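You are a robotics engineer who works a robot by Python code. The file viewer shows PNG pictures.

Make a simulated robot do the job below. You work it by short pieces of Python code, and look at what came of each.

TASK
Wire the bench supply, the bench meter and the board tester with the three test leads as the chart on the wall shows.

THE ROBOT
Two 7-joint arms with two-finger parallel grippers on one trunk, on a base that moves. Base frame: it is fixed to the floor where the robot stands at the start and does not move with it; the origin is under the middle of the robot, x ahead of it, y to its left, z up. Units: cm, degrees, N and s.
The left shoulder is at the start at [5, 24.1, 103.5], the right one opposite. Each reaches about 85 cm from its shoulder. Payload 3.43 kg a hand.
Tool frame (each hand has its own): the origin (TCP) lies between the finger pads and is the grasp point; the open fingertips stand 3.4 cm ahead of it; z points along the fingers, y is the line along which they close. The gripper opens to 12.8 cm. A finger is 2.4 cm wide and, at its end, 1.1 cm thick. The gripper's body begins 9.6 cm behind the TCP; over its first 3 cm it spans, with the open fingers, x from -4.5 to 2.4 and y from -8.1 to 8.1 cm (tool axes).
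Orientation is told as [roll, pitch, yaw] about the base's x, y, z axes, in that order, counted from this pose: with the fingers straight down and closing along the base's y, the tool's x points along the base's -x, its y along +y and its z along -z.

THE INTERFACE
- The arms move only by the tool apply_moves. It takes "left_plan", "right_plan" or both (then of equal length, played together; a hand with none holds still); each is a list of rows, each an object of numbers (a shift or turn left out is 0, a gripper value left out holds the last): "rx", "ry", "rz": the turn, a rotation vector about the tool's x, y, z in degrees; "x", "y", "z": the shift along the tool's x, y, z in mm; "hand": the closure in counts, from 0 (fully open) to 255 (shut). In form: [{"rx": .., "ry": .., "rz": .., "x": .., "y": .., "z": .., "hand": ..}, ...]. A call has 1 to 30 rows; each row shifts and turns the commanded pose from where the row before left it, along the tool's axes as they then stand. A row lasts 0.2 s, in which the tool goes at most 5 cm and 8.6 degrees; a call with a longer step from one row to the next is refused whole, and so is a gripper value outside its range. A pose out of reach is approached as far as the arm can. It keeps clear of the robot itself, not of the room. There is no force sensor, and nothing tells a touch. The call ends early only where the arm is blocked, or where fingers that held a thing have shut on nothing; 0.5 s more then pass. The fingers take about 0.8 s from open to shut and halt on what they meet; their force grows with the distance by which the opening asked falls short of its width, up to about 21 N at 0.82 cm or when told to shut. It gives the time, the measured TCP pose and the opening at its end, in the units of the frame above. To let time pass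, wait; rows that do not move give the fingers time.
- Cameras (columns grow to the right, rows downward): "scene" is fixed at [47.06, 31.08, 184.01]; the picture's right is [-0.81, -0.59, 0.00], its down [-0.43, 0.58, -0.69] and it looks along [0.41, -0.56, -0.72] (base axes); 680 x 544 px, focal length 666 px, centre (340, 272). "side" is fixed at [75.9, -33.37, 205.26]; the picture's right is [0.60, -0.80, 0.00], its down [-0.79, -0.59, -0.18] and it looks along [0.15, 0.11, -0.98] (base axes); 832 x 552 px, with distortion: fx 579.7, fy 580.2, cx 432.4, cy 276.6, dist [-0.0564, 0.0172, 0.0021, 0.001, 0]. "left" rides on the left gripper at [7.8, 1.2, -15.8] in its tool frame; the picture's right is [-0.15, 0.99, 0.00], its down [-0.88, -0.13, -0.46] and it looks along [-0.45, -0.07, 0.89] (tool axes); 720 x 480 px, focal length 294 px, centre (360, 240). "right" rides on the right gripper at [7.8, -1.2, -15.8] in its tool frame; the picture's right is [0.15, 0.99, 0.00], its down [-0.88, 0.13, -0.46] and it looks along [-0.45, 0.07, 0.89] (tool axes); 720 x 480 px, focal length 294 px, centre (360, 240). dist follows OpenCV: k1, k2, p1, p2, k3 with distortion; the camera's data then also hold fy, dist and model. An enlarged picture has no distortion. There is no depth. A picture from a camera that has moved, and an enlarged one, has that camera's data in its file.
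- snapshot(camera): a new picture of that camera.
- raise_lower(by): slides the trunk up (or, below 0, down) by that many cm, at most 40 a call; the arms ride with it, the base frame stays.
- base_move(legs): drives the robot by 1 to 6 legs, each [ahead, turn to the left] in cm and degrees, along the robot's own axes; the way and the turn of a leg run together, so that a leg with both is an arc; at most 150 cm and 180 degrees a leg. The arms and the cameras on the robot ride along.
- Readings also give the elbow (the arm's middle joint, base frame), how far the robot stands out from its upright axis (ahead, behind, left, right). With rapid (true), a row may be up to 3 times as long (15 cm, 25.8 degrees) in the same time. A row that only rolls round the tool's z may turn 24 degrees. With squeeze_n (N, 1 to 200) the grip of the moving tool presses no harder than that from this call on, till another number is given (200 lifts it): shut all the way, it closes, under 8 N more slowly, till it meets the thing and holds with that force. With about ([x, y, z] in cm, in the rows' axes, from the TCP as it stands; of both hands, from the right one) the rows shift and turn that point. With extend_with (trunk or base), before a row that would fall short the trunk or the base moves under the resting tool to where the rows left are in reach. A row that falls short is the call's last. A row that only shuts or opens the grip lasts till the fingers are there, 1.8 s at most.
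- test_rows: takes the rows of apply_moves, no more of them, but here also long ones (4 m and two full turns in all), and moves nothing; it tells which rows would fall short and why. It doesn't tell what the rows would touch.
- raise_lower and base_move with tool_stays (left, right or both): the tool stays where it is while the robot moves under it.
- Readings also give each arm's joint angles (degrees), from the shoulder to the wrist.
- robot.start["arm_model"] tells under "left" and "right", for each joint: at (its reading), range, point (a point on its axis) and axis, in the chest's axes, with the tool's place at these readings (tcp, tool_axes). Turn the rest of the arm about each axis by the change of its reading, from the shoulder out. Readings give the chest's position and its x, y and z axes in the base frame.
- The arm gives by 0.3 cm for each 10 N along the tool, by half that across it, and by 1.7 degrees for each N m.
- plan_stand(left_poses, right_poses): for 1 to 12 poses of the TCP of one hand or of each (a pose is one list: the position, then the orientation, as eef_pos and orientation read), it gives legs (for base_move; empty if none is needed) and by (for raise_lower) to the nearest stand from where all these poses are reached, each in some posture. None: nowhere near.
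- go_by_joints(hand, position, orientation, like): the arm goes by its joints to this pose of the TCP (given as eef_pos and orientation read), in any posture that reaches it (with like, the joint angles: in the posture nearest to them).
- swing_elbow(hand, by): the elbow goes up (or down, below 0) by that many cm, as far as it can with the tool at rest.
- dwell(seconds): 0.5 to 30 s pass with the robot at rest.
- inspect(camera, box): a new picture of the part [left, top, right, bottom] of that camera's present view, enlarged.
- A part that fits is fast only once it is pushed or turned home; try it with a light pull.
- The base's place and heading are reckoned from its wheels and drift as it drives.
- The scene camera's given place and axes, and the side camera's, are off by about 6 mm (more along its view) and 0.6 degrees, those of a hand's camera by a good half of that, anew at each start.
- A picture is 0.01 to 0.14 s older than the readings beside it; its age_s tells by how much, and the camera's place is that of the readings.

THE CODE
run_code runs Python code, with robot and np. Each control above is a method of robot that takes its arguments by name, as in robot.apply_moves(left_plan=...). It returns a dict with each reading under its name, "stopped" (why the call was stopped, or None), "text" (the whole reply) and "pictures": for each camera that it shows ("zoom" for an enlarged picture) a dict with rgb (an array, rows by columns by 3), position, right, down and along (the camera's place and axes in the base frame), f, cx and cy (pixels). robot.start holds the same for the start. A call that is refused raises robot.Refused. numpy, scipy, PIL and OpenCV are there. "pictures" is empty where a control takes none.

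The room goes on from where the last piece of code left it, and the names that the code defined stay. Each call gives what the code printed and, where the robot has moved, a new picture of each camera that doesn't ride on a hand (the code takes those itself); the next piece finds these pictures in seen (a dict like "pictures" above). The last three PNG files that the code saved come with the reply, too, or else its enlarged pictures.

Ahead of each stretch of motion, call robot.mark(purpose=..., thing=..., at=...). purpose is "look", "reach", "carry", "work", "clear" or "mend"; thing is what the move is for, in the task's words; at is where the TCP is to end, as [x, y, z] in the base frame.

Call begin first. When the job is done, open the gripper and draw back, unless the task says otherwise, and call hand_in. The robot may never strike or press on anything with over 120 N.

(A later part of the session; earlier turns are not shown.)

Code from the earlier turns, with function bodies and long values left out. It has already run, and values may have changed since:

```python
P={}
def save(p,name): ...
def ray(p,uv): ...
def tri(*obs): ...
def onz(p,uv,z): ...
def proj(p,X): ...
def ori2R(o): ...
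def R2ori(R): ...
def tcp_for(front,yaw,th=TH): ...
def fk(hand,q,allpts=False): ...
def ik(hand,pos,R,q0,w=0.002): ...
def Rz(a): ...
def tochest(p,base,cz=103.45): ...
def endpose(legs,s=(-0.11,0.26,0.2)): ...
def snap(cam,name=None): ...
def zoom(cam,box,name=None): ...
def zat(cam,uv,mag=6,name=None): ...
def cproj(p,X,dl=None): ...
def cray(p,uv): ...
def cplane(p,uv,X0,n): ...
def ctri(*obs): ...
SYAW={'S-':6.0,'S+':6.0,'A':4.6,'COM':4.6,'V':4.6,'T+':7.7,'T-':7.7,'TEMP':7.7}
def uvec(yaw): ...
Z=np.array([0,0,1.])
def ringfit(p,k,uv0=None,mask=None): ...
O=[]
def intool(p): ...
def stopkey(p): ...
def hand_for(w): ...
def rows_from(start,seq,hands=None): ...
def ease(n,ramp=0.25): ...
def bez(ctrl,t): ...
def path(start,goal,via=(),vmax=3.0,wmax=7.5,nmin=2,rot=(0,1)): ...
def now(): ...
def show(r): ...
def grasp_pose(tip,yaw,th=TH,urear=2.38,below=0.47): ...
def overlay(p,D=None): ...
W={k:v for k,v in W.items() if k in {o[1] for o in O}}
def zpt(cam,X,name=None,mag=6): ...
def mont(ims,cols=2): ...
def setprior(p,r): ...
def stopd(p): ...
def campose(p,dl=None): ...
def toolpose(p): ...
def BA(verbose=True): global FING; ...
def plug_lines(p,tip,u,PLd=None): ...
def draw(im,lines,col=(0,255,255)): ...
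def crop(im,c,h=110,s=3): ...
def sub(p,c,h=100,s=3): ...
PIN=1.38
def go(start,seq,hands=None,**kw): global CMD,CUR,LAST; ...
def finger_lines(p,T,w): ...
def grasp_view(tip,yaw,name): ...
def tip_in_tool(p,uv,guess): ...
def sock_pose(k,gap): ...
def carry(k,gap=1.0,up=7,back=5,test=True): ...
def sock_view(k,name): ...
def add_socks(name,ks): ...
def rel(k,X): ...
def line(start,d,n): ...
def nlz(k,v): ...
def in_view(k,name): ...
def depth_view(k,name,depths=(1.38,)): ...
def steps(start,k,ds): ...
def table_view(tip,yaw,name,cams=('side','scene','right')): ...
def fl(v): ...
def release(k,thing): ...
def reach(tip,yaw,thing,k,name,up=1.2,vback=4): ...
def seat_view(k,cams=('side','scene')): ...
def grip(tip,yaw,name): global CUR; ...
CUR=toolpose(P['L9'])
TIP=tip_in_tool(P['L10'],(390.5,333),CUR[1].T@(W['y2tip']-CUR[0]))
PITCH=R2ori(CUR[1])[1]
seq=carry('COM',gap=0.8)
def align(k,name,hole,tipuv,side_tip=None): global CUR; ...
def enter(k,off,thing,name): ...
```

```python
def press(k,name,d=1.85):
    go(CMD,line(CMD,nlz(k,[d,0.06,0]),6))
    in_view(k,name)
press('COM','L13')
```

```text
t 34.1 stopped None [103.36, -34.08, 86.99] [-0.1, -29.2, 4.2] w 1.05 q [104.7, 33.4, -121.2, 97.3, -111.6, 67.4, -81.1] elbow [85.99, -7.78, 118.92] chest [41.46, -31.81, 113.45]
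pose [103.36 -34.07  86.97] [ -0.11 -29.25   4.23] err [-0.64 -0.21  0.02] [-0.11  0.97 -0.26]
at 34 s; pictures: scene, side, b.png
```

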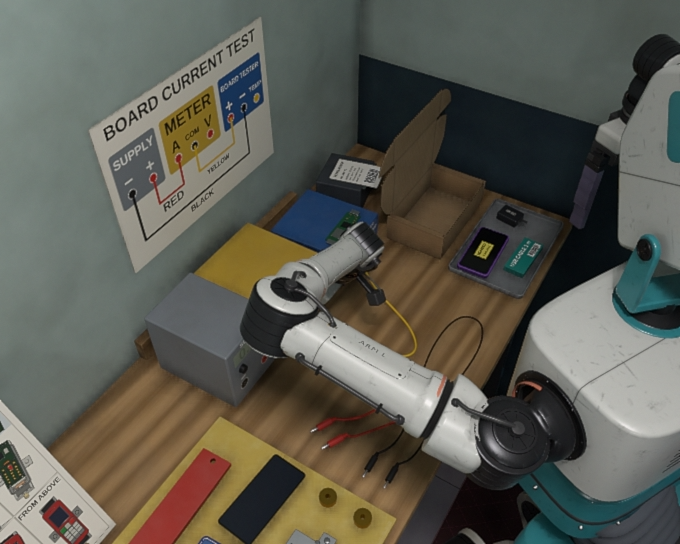

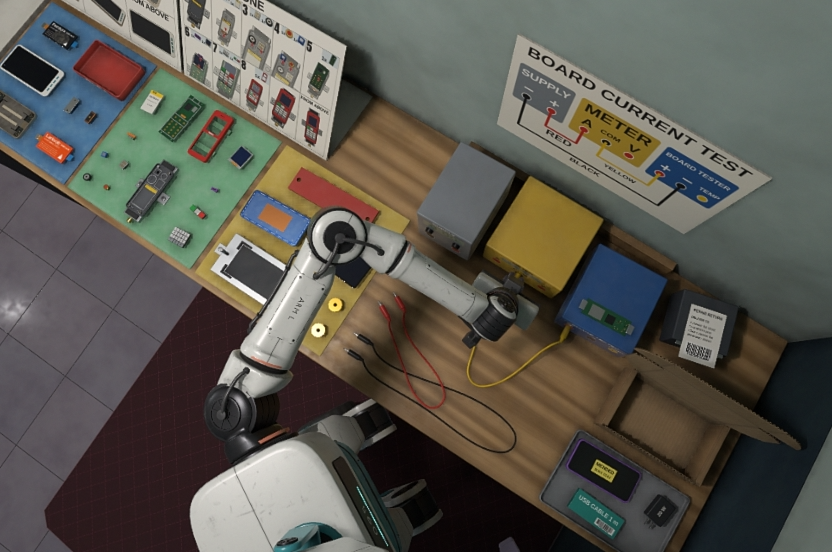

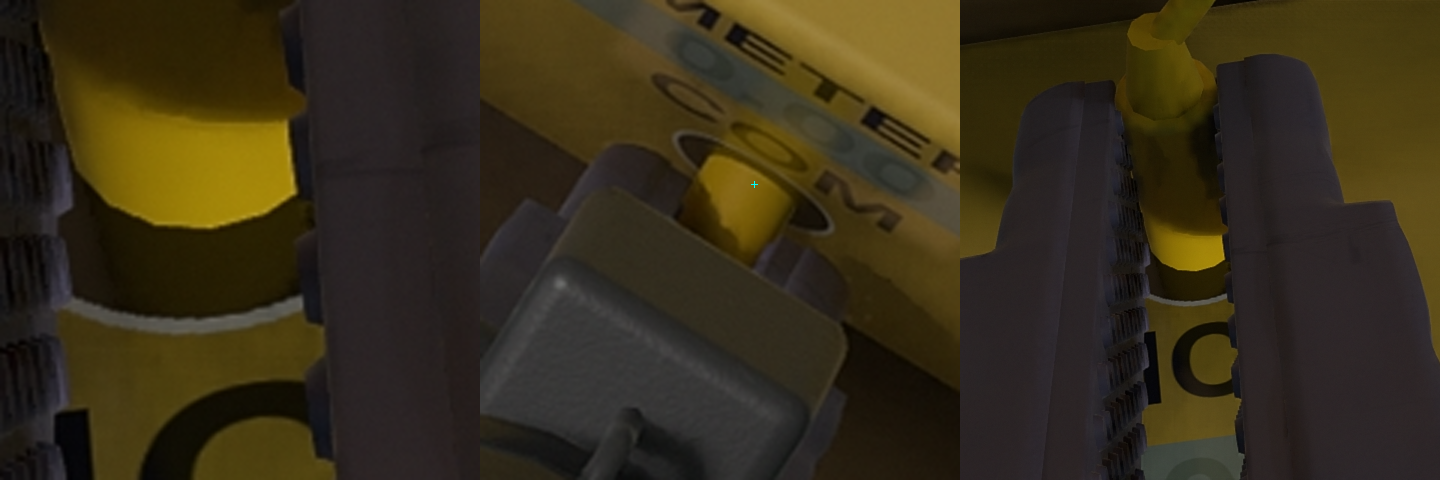

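```python
def pull(k,name,back=0.89,nudge=0.12):
    ds=([[nudge,0,0],[nudge,0,0]] if nudge else [])+[[-0.3*back,-0.03,0],[-0.72*back,-0.06,0],[-back,-0.06,0]]
    go(CMD,steps(CMD,k,ds));in_view(k,name)
pull('COM','L14')
save(mont([table_view(W['r1tip'],67.5,'r1a'),table_view(W['r2tip'],67.5,'r2a')],1),'a')
```

```text
t 35.4 stopped None [103.31, -34.08, 86.98] [-0.3, -30.5, 4.4] w 1.05 q [104.9, 33.5, -121.4, 98.6, -113.3, 67.8, -79.3] elbow [85.85, -7.87, 119.31] chest [41.72, -31.87, 113.45]
pose [103.37 -34.05  86.93] [ -0.21 -30.36   4.42] err [ 0.25 -0.06 -0.02] [-0.21 -0.14 -0.08]
at 35 s; pictures: scene, side, b.png, a.png
```

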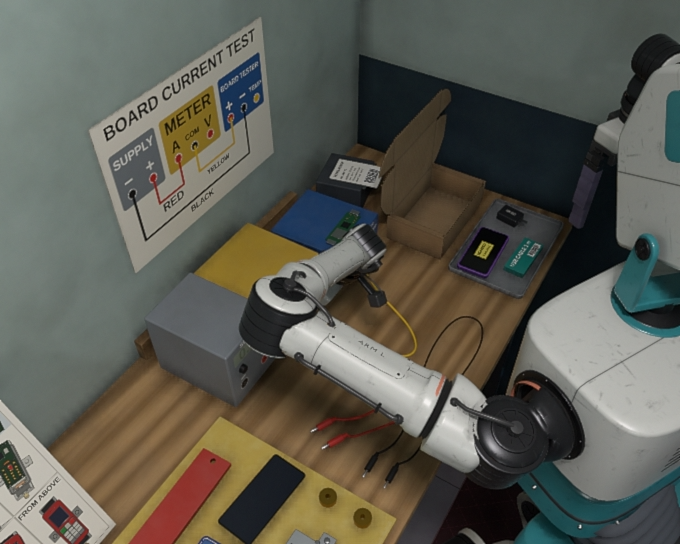

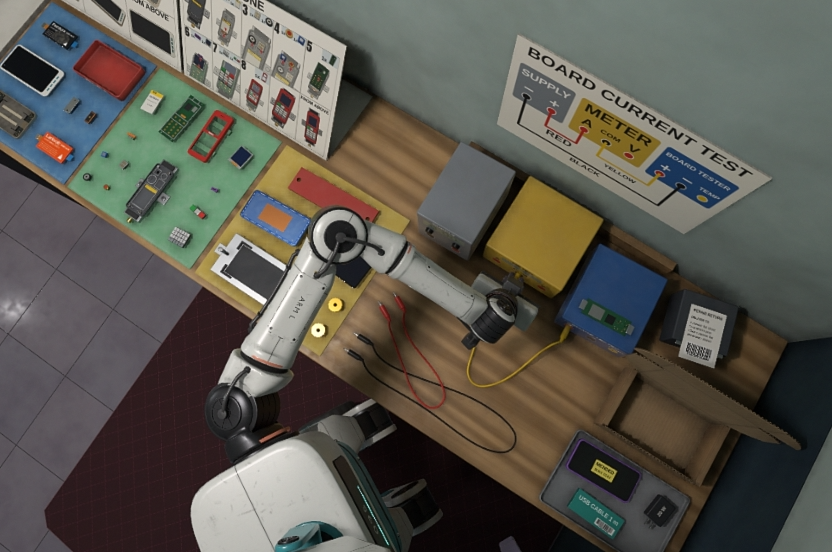

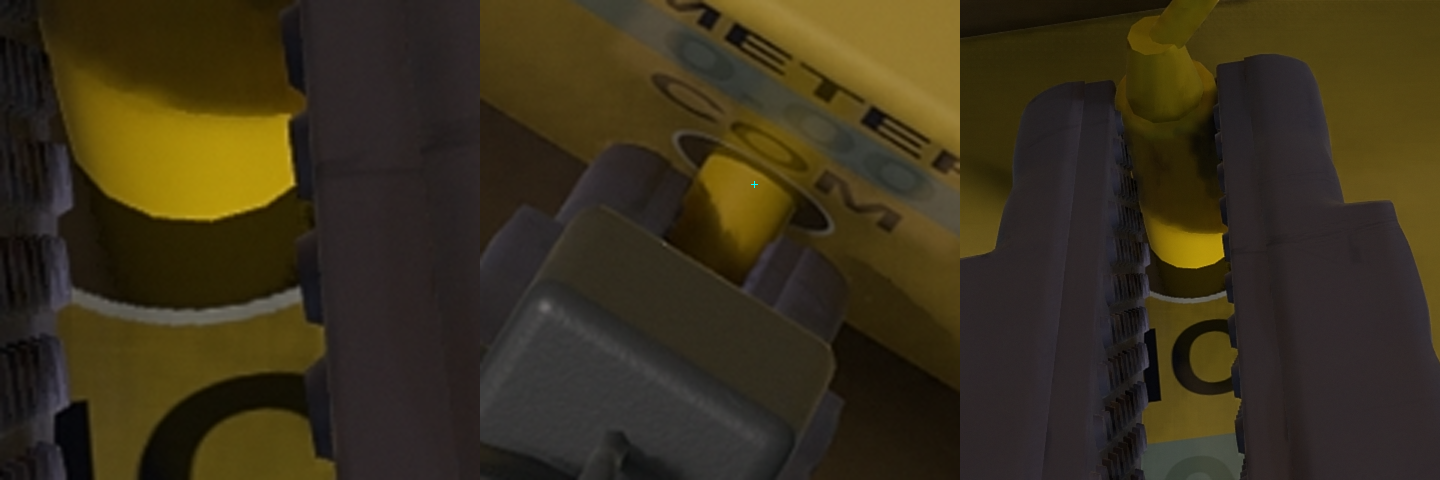

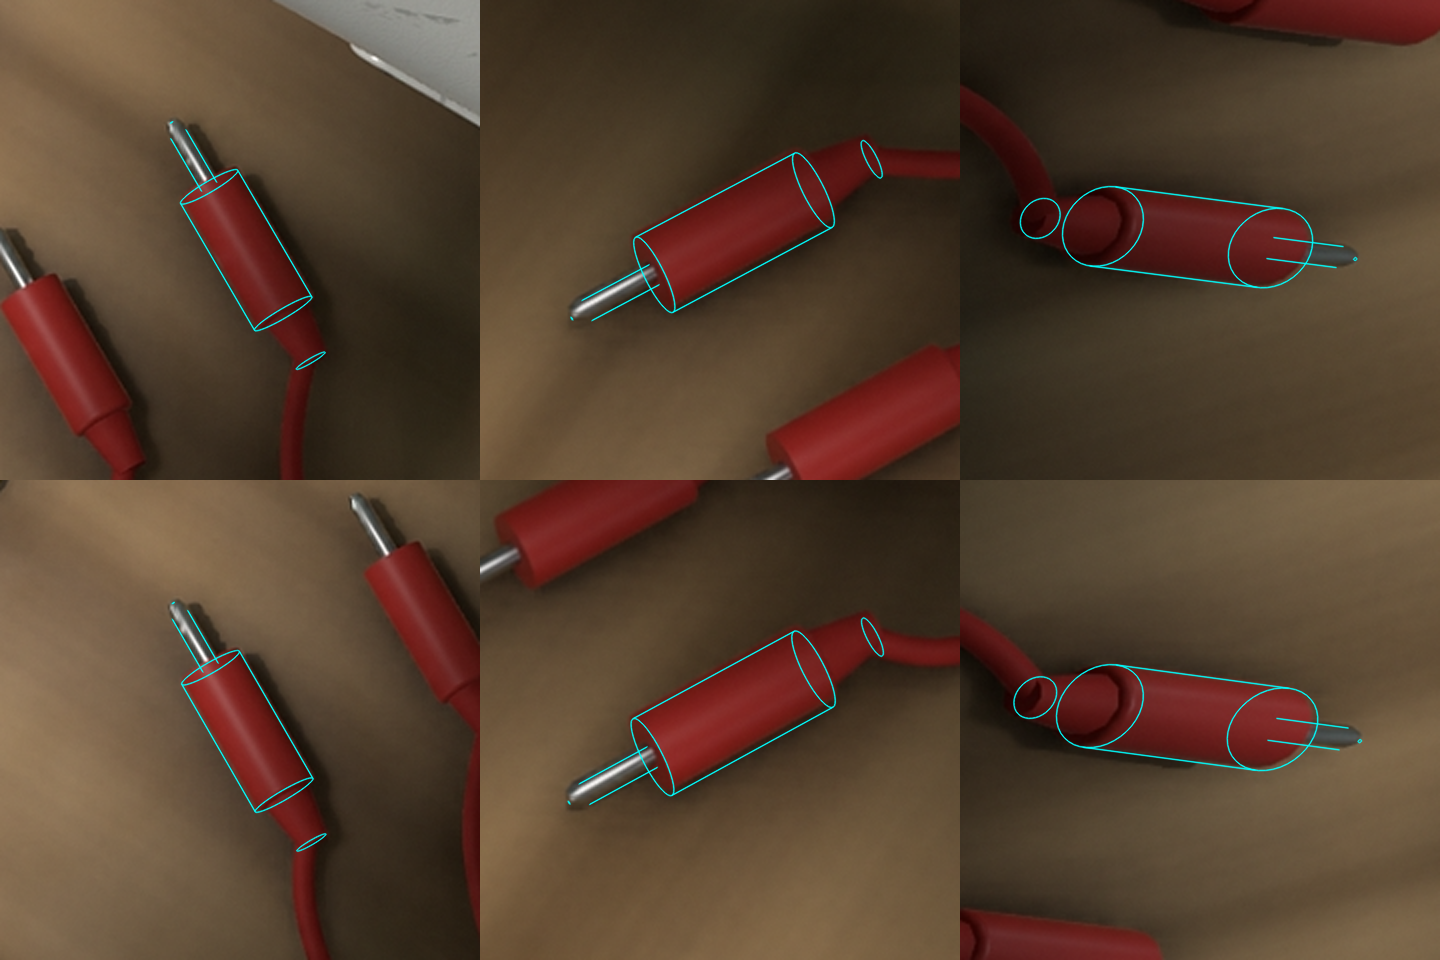

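```python
r=release('COM','yellow test lead plug in bench meter COM')
if not r['stopped']:
    reach(W['r1tip'],67.5,'red test lead, first plug','COM','L15',vback=5)
save(mont([seat_view('COM'),seat_view('T+')],1),'b')
```

```text
t 37.0 stopped None [101.09, -34.12, 89.55] [-0.4, -30.5, 4.4] w 3.08 q [108.1, 34.5, -120.1, 104.0, -111.7, 71.5, -77.2] elbow [85.71, -7.03, 120.61] chest [41.52, -31.82, 113.43]
pose [101.06 -34.13  89.46] [ -0.36 -30.42   4.45] err [0.13 0.03 0.12] [-0.36 -0.2  -0.05]
11 every row is in reach
t 39.6 stopped None [85.91, -18.3, 84.84] [-0.2, -30.1, 67.2] w 3.08 q [105.4, 43.3, -124.9, 124.5, -99.9, 93.5, -9.5] elbow [84.83, -2.66, 118.54] chest [41.53, -31.82, 113.43]
pose [ 86.01 -18.29  84.85] [ -0.21 -30.06  67.14] err [ 0.14  0.07 -0.04] [-0.21 -0.06 -0.36]
at 40 s; pictures: scene, side, a.png, b.png
```

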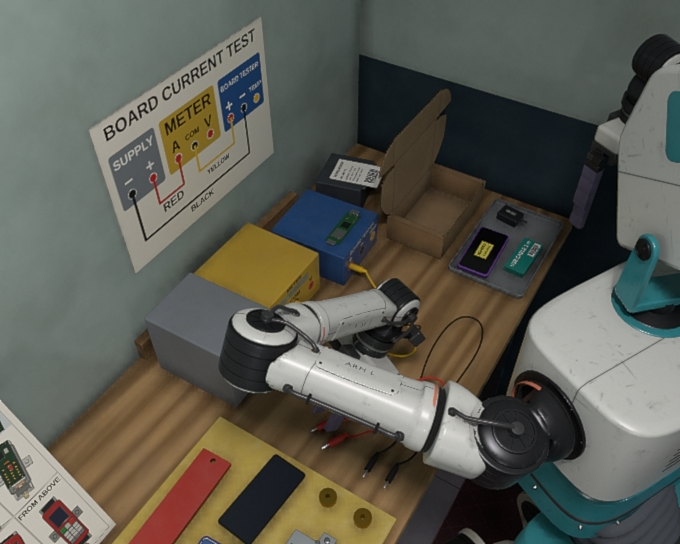

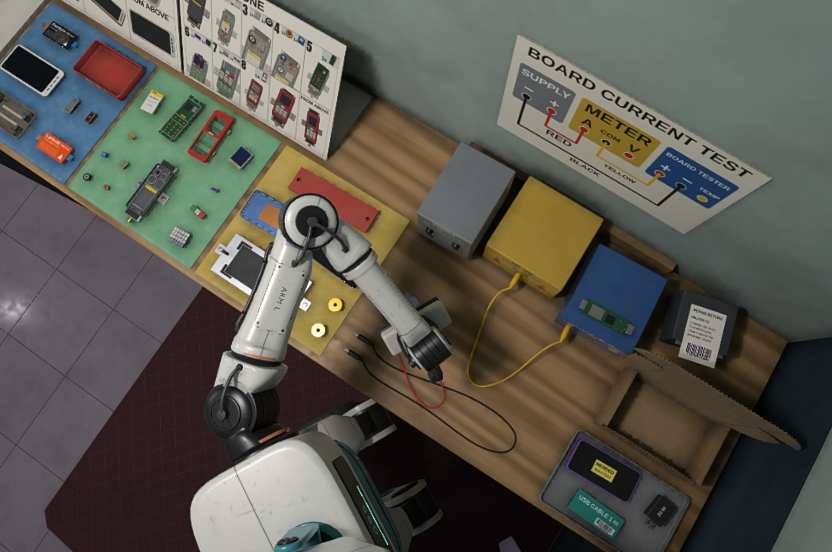

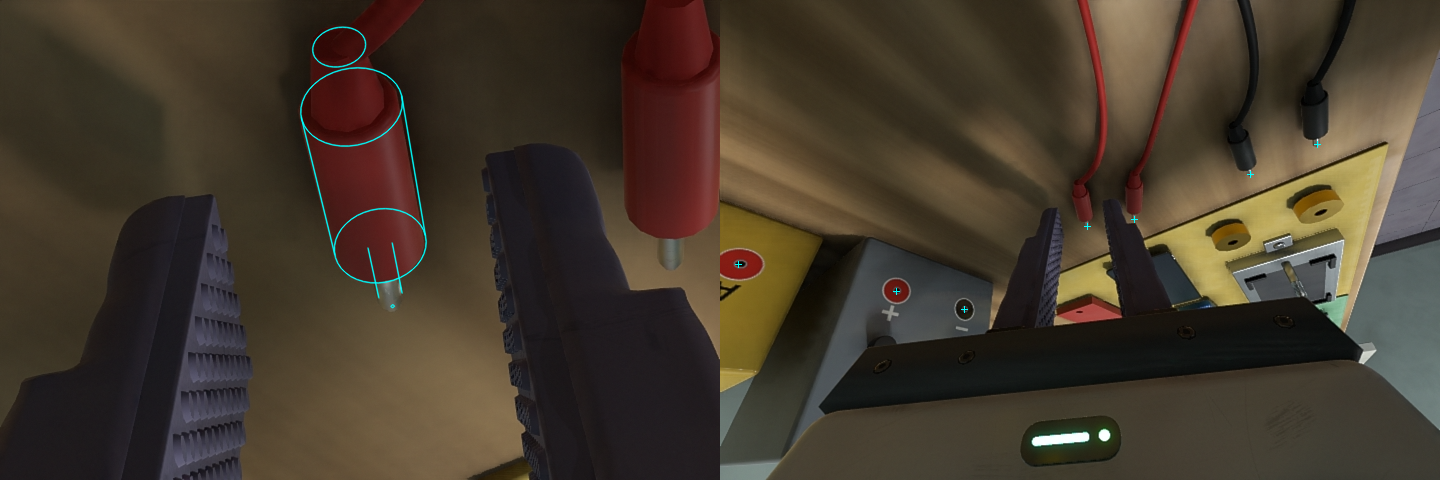

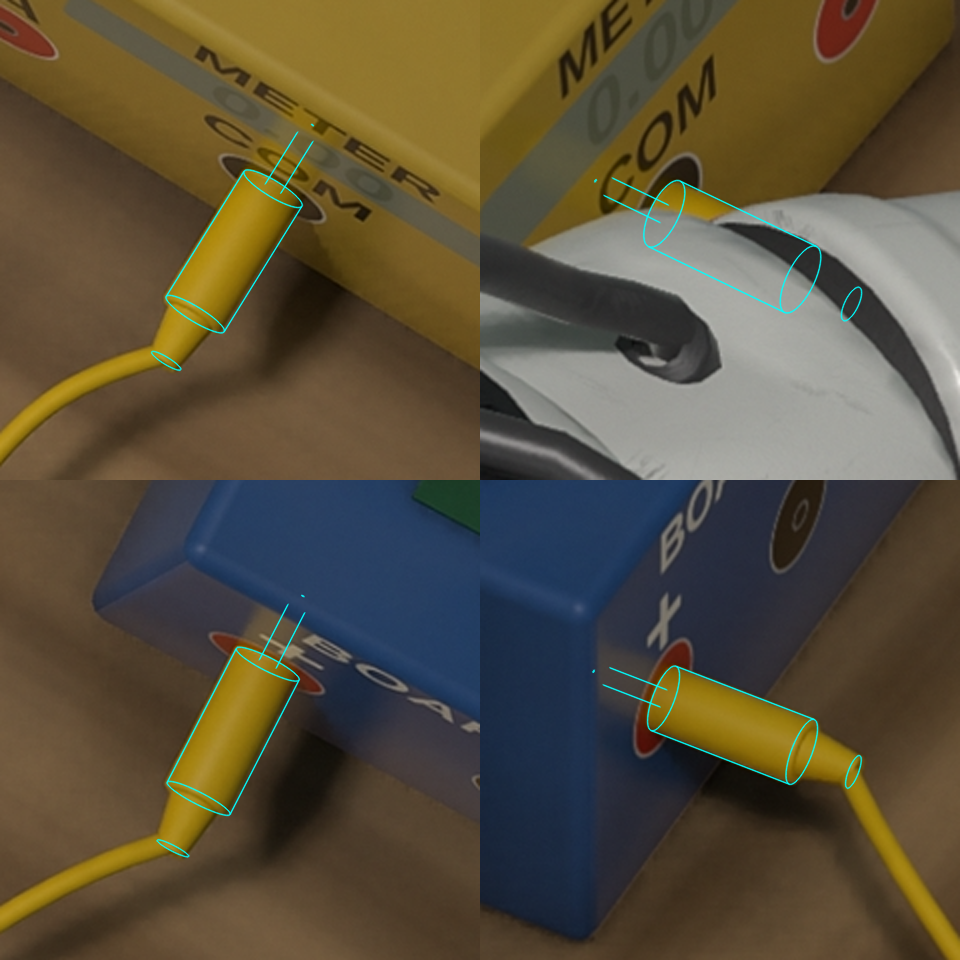

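```python
add_socks('L15',['S+','S-'])
O.append(('L15z','r1tip',np.array([393,308.5]),2.0));O.append(('L15z','r2tip',np.array([671,267]),2.0))
BA(False)
def grip(tip,yaw,name):
    g=grasp_pose(tip,yaw,urear=2.5)
    s=(0.6*CUR[0]+0.4*CMD[0],CMD[1])
    print('from',s[0],'to',g[0])
    seq=path(s,g,vmax=1.0)
    go(s,seq+[seq[-1]],[None]*len(seq)+[255])
    grasp_view(tip,yaw,name)
CUR=toolpose(P['L15'])
grip(W['r1tip'],67.5,'L16')
```

```text
S+ [366.22 237.84] [ 0.06 -0.05  1.05] True
S- [364.74 235.83] [ 0.04 -0.04  1.05] True
rms 0.318026374180089 []
from [ 85.94 -18.35  84.89] to [ 85.88 -18.35  83.68]
t 41.1 stopped None [85.82, -18.46, 83.54] [-0.2, -30.1, 67.6] w 1.04 q [103.6, 42.6, -125.5, 123.5, -101.2, 92.6, -8.6] elbow [85.18, -2.58, 118.0] chest [41.53, -31.82, 113.43]
pose [ 85.93 -18.38  83.55] [ -0.24 -30.11  67.6 ] err [ 0.05 -0.03 -0.13] [-0.24 -0.11  0.1 ]
tip in tool [-2.46  0.07  4.82]
at 41 s; pictures: scene, side, a.png
```

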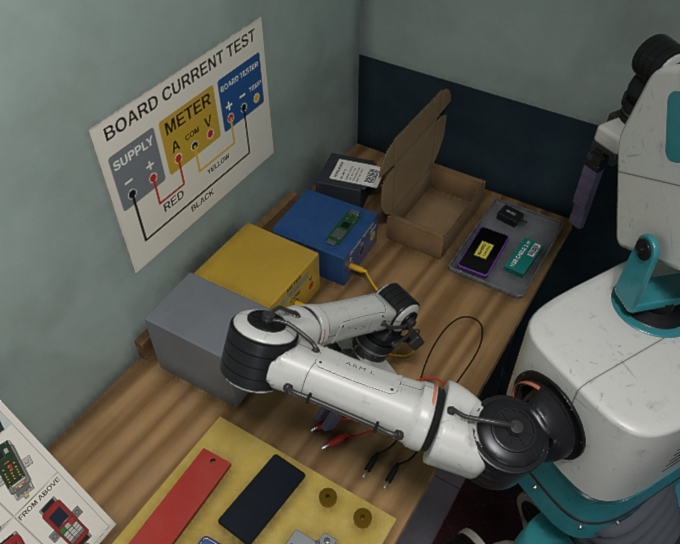

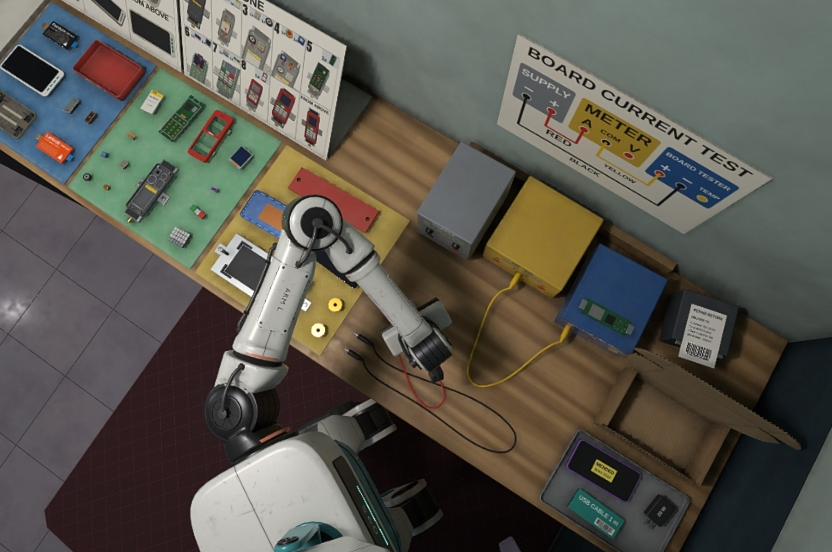

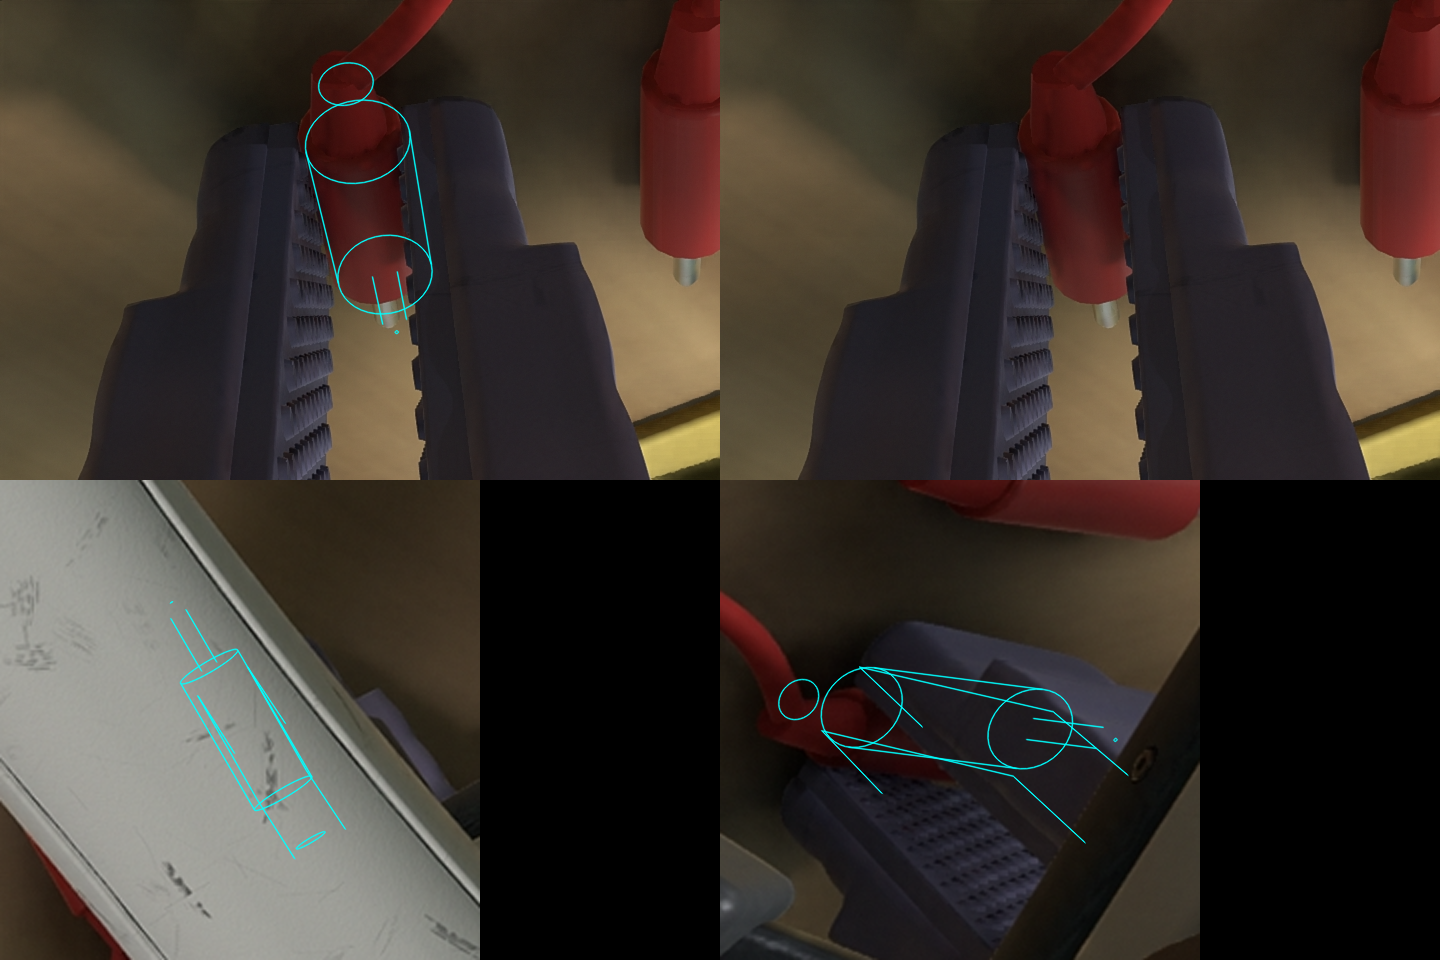

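```python
def carry(k,gap=0.8,up=7,back=5,high=2):
    global START
    pre=sock_pose(k,gap);START=(0.5*(CUR[0]+CMD[0]),CMD[1])
    seq=path(START,pre,via=[START[0]+up*Z,pre[0]-back*uvec(SYAW[k])+high*Z],vmax=2.6,rot=(0.03,0.97))
    r=robot.test_rows(left_plan=rows_from(START,seq));print(len(seq),r['text'])
    if 'every row is in reach' in r['text']: return seq
def do_carry(k,thing,name,socks,**kw):
    seq=carry(k,**kw)
    if not seq: return
    robot.mark(purpose='carry',thing=thing,at=fl(sock_pose(k,-PIN)[0]))
    go(START,seq)
    sock_view(k,name);add_socks(name,socks)
    P[name+'zs']=sub(P[name+'z'],(370,262),80,3)
    save(mont([P[name+'zs'],P[name+'sides'],P[name+'scenes']],3),'b')
TIP=tip_in_tool(P['L16'],(388.5,325),CUR[1].T@(W['r1tip']-CUR[0]));PITCH=R2ori(CUR[1])[1];print(TIP,PITCH)
do_carry('A','red test lead plug to bench meter A','L17',['V','T-','S+','S-'],back=7)
```

```text
[-2.36 -0.03  4.87] -30.105647044512143
11 every row is in reach
t 43.8 stopped None [100.69, -28.66, 87.09] [-0.3, -30.2, 4.6] w 1.04 q [108.4, 43.4, -124.7, 110.7, -117.4, 68.5, -76.7] elbow [84.42, -2.08, 119.99] chest [41.58, -31.9, 113.52]
pose [100.72 -28.59  87.07] [ -0.3  -30.15   4.59] err [-0.09 -0.02  0.1 ] [-0.3  -0.05  0.09]
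tip-socket (n,l,z) [-0.89 -0.03  0.1 ]
V [357.32 234.59] [-0.17 -0.06  1.07] True
T- [244.75 231.9 ] [-0.2  -0.09  1.08] True
S+ [353.64 236.13] [-0.15 -0.07  1.05] True
S- [357.74 234.43] [-0.15 -0.06  1.05] True
at 44 s; pictures: scene, side, a.png, b.png
```

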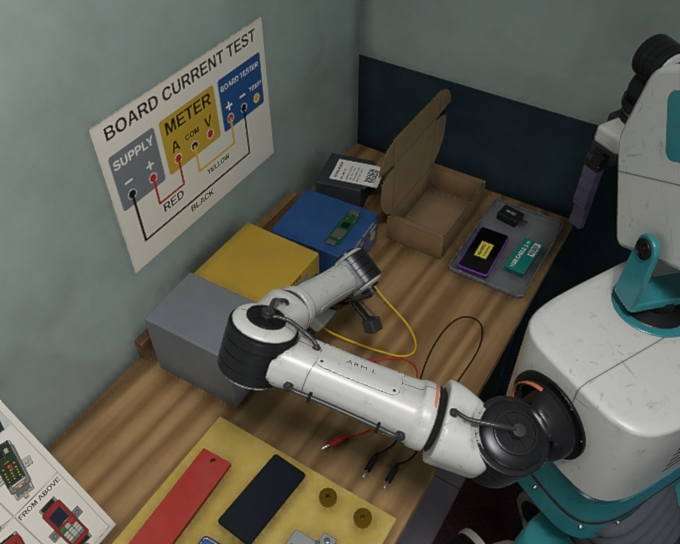

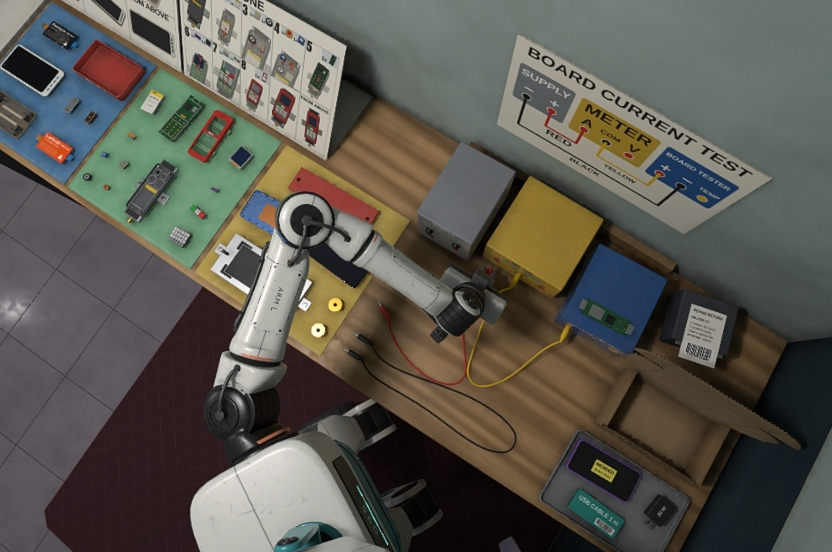

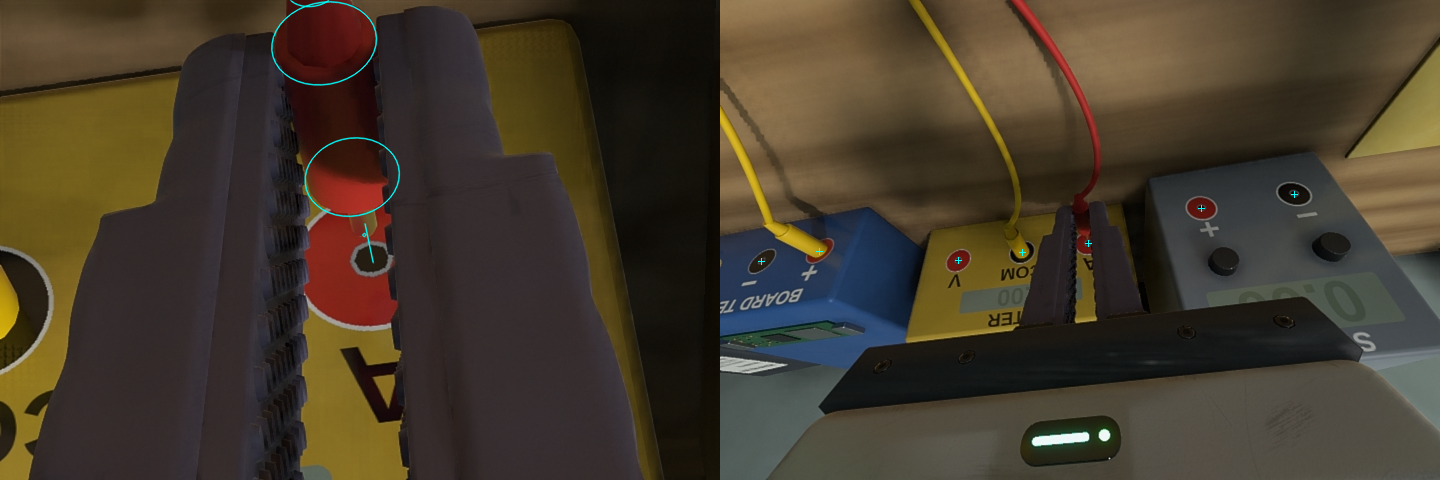

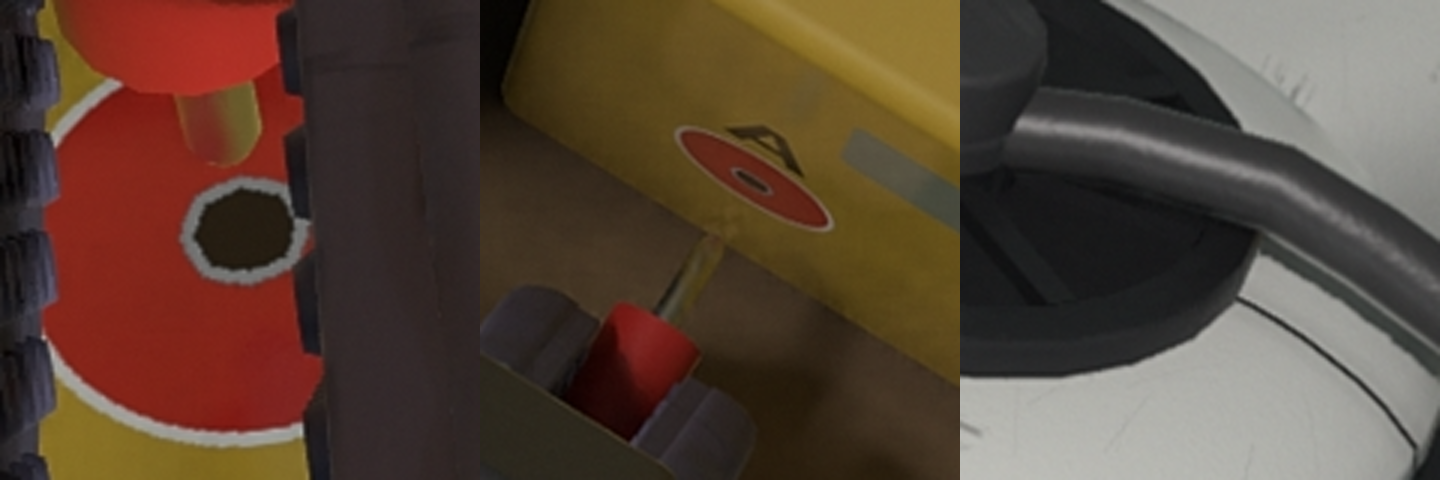

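```python
off=align('A','L17',(245,230),(226,159),(238,231))
```

```text
rms 0.31581009422632184 []
model [-0.83 -0.01  0.14] [-2.36 -0.02  4.87]
tri [-0.8   0.02  0.12] [0.02 0.02]
at 44 s; pictures: a.png
```

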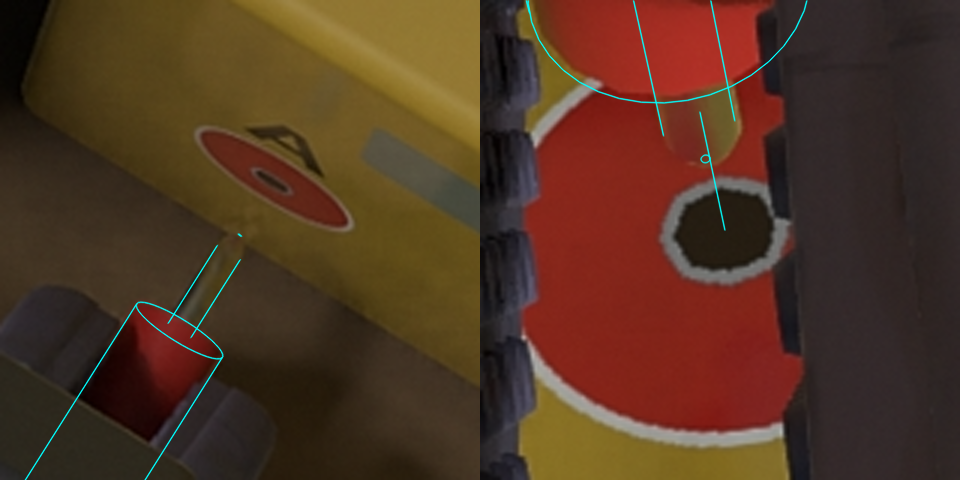

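```python
def enter(k,off,thing,name):
    robot.mark(purpose='work',thing=thing,at=fl(sock_pose(k,-PIN)[0]))
    s=(CUR[0],CMD[1]);D=0.3-off[0]
    go(s,steps(s,k,[[D*a,-off[1]*b,-off[2]*b] for a,b in zip([.15,.45,.78,1],[.7,1,1,1])]))
    in_view(k,name)
enter('A',[-0.82,0.0,0.12],'red test lead plug into bench meter A','L18')
```

```text
t 45.2 stopped None [101.8, -28.51, 86.97] [-0.3, -30.3, 4.7] w 1.04 q [107.9, 43.2, -124.6, 108.5, -116.9, 67.6, -78.4] elbow [84.96, -2.38, 120.06] chest [41.58, -31.91, 113.52]
pose [101.85 -28.53  86.97] [ -0.31 -30.23   4.74] err [-0.01 -0.01 -0.03] [-0.31 -0.12  0.25]
at 45 s; pictures: scene, side, b.png
```

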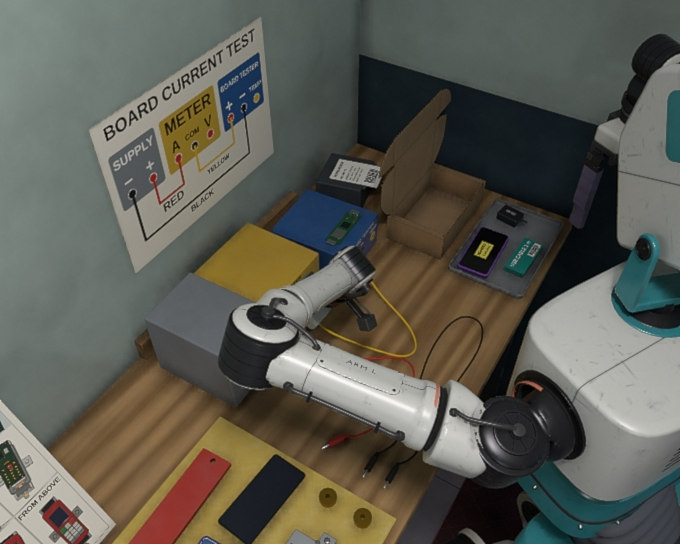

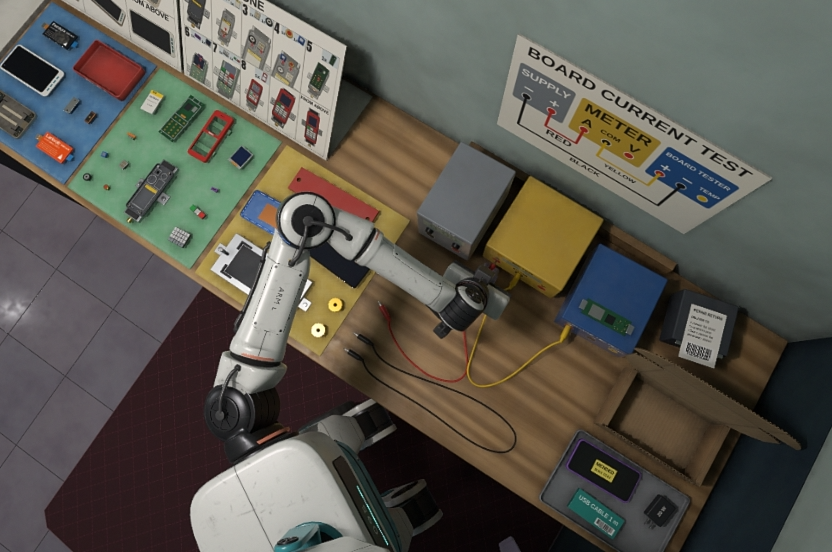

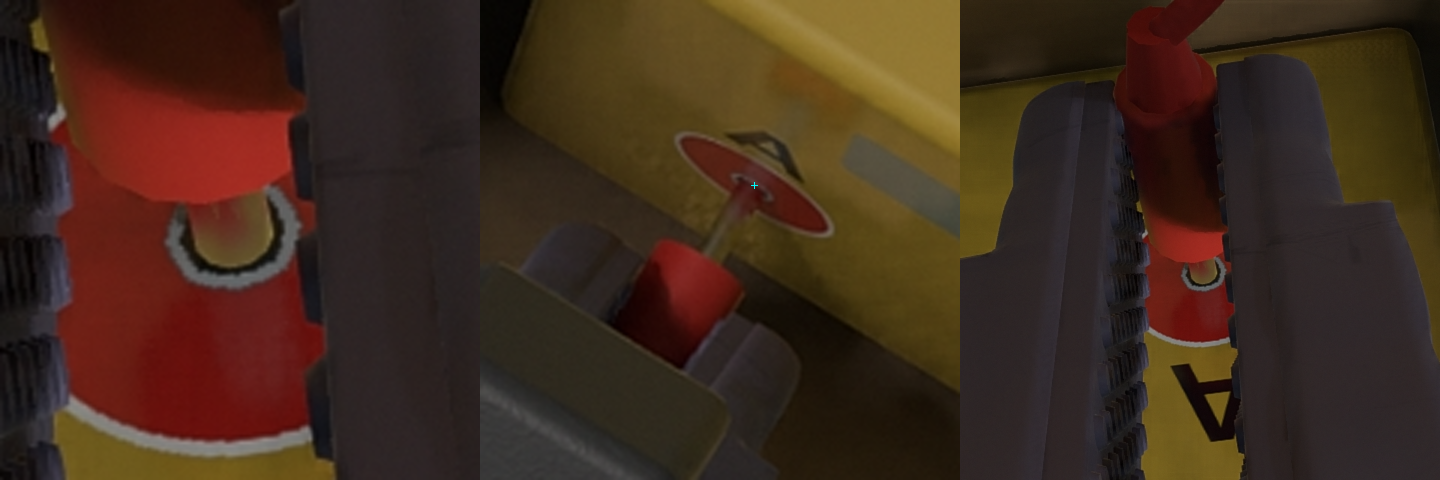

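```python
press('A','L19',d=2.0)
```

```text
t 46.7 stopped None [102.98, -28.35, 87.01] [-0.1, -29.2, 4.5] w 1.04 q [108.6, 42.6, -125.6, 104.9, -113.9, 65.3, -82.1] elbow [85.05, -2.65, 119.77] chest [41.37, -31.92, 113.42]
pose [103.03 -28.36  86.97] [ -0.1  -29.18   4.51] err [-0.82 -0.05 -0.02] [-0.1   0.93  0.01]
at 47 s; pictures: scene, side, b.png
```

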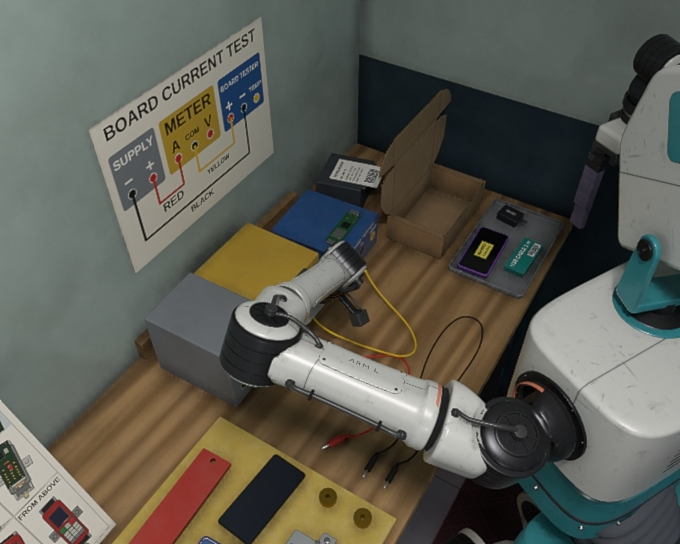

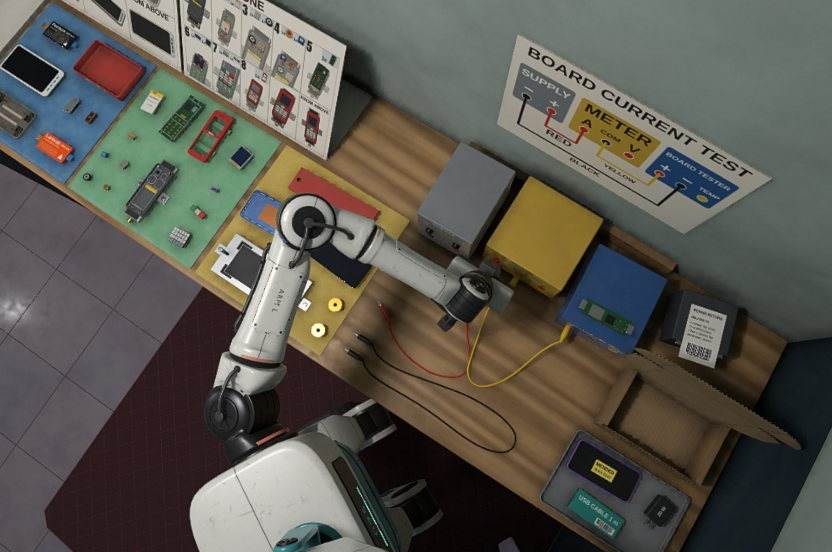

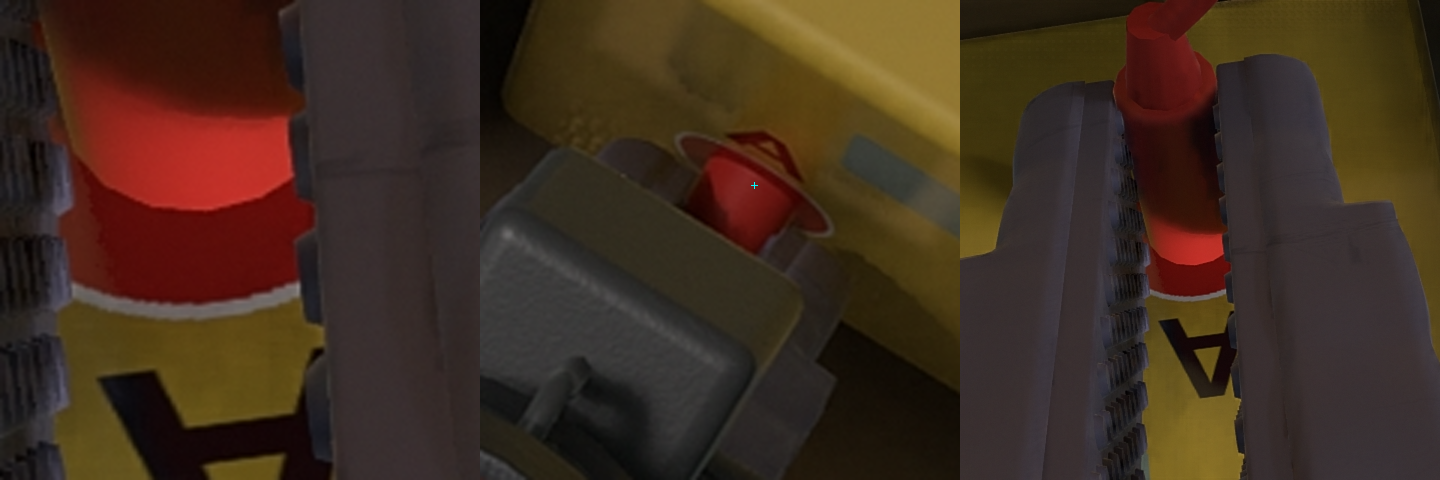

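```python
pull('A','L20',back=1.03,nudge=0.1)
q=P['L20sides'];n=uvec(SYAW['A'])
save(mont([draw(q['rgb'],plug_lines(q,W['A']+PIN*n,n)[:1]),table_view(W['r2tip'],67.5,'r2b')],1),'a')
```

```text
t 48.0 stopped None [102.9, -28.46, 86.86] [-0.4, -30.4, 4.7] w 1.04 q [108.6, 42.8, -125.7, 106.3, -116.0, 65.9, -80.0] elbow [84.77, -2.76, 120.17] chest [41.64, -31.91, 113.39]
pose [102.88 -28.42  86.95] [ -0.38 -30.38   4.77] err [ 0.06  0.03 -0.05] [-0.38 -0.28  0.27]
at 48 s; pictures: scene, side, b.png, a.png
```

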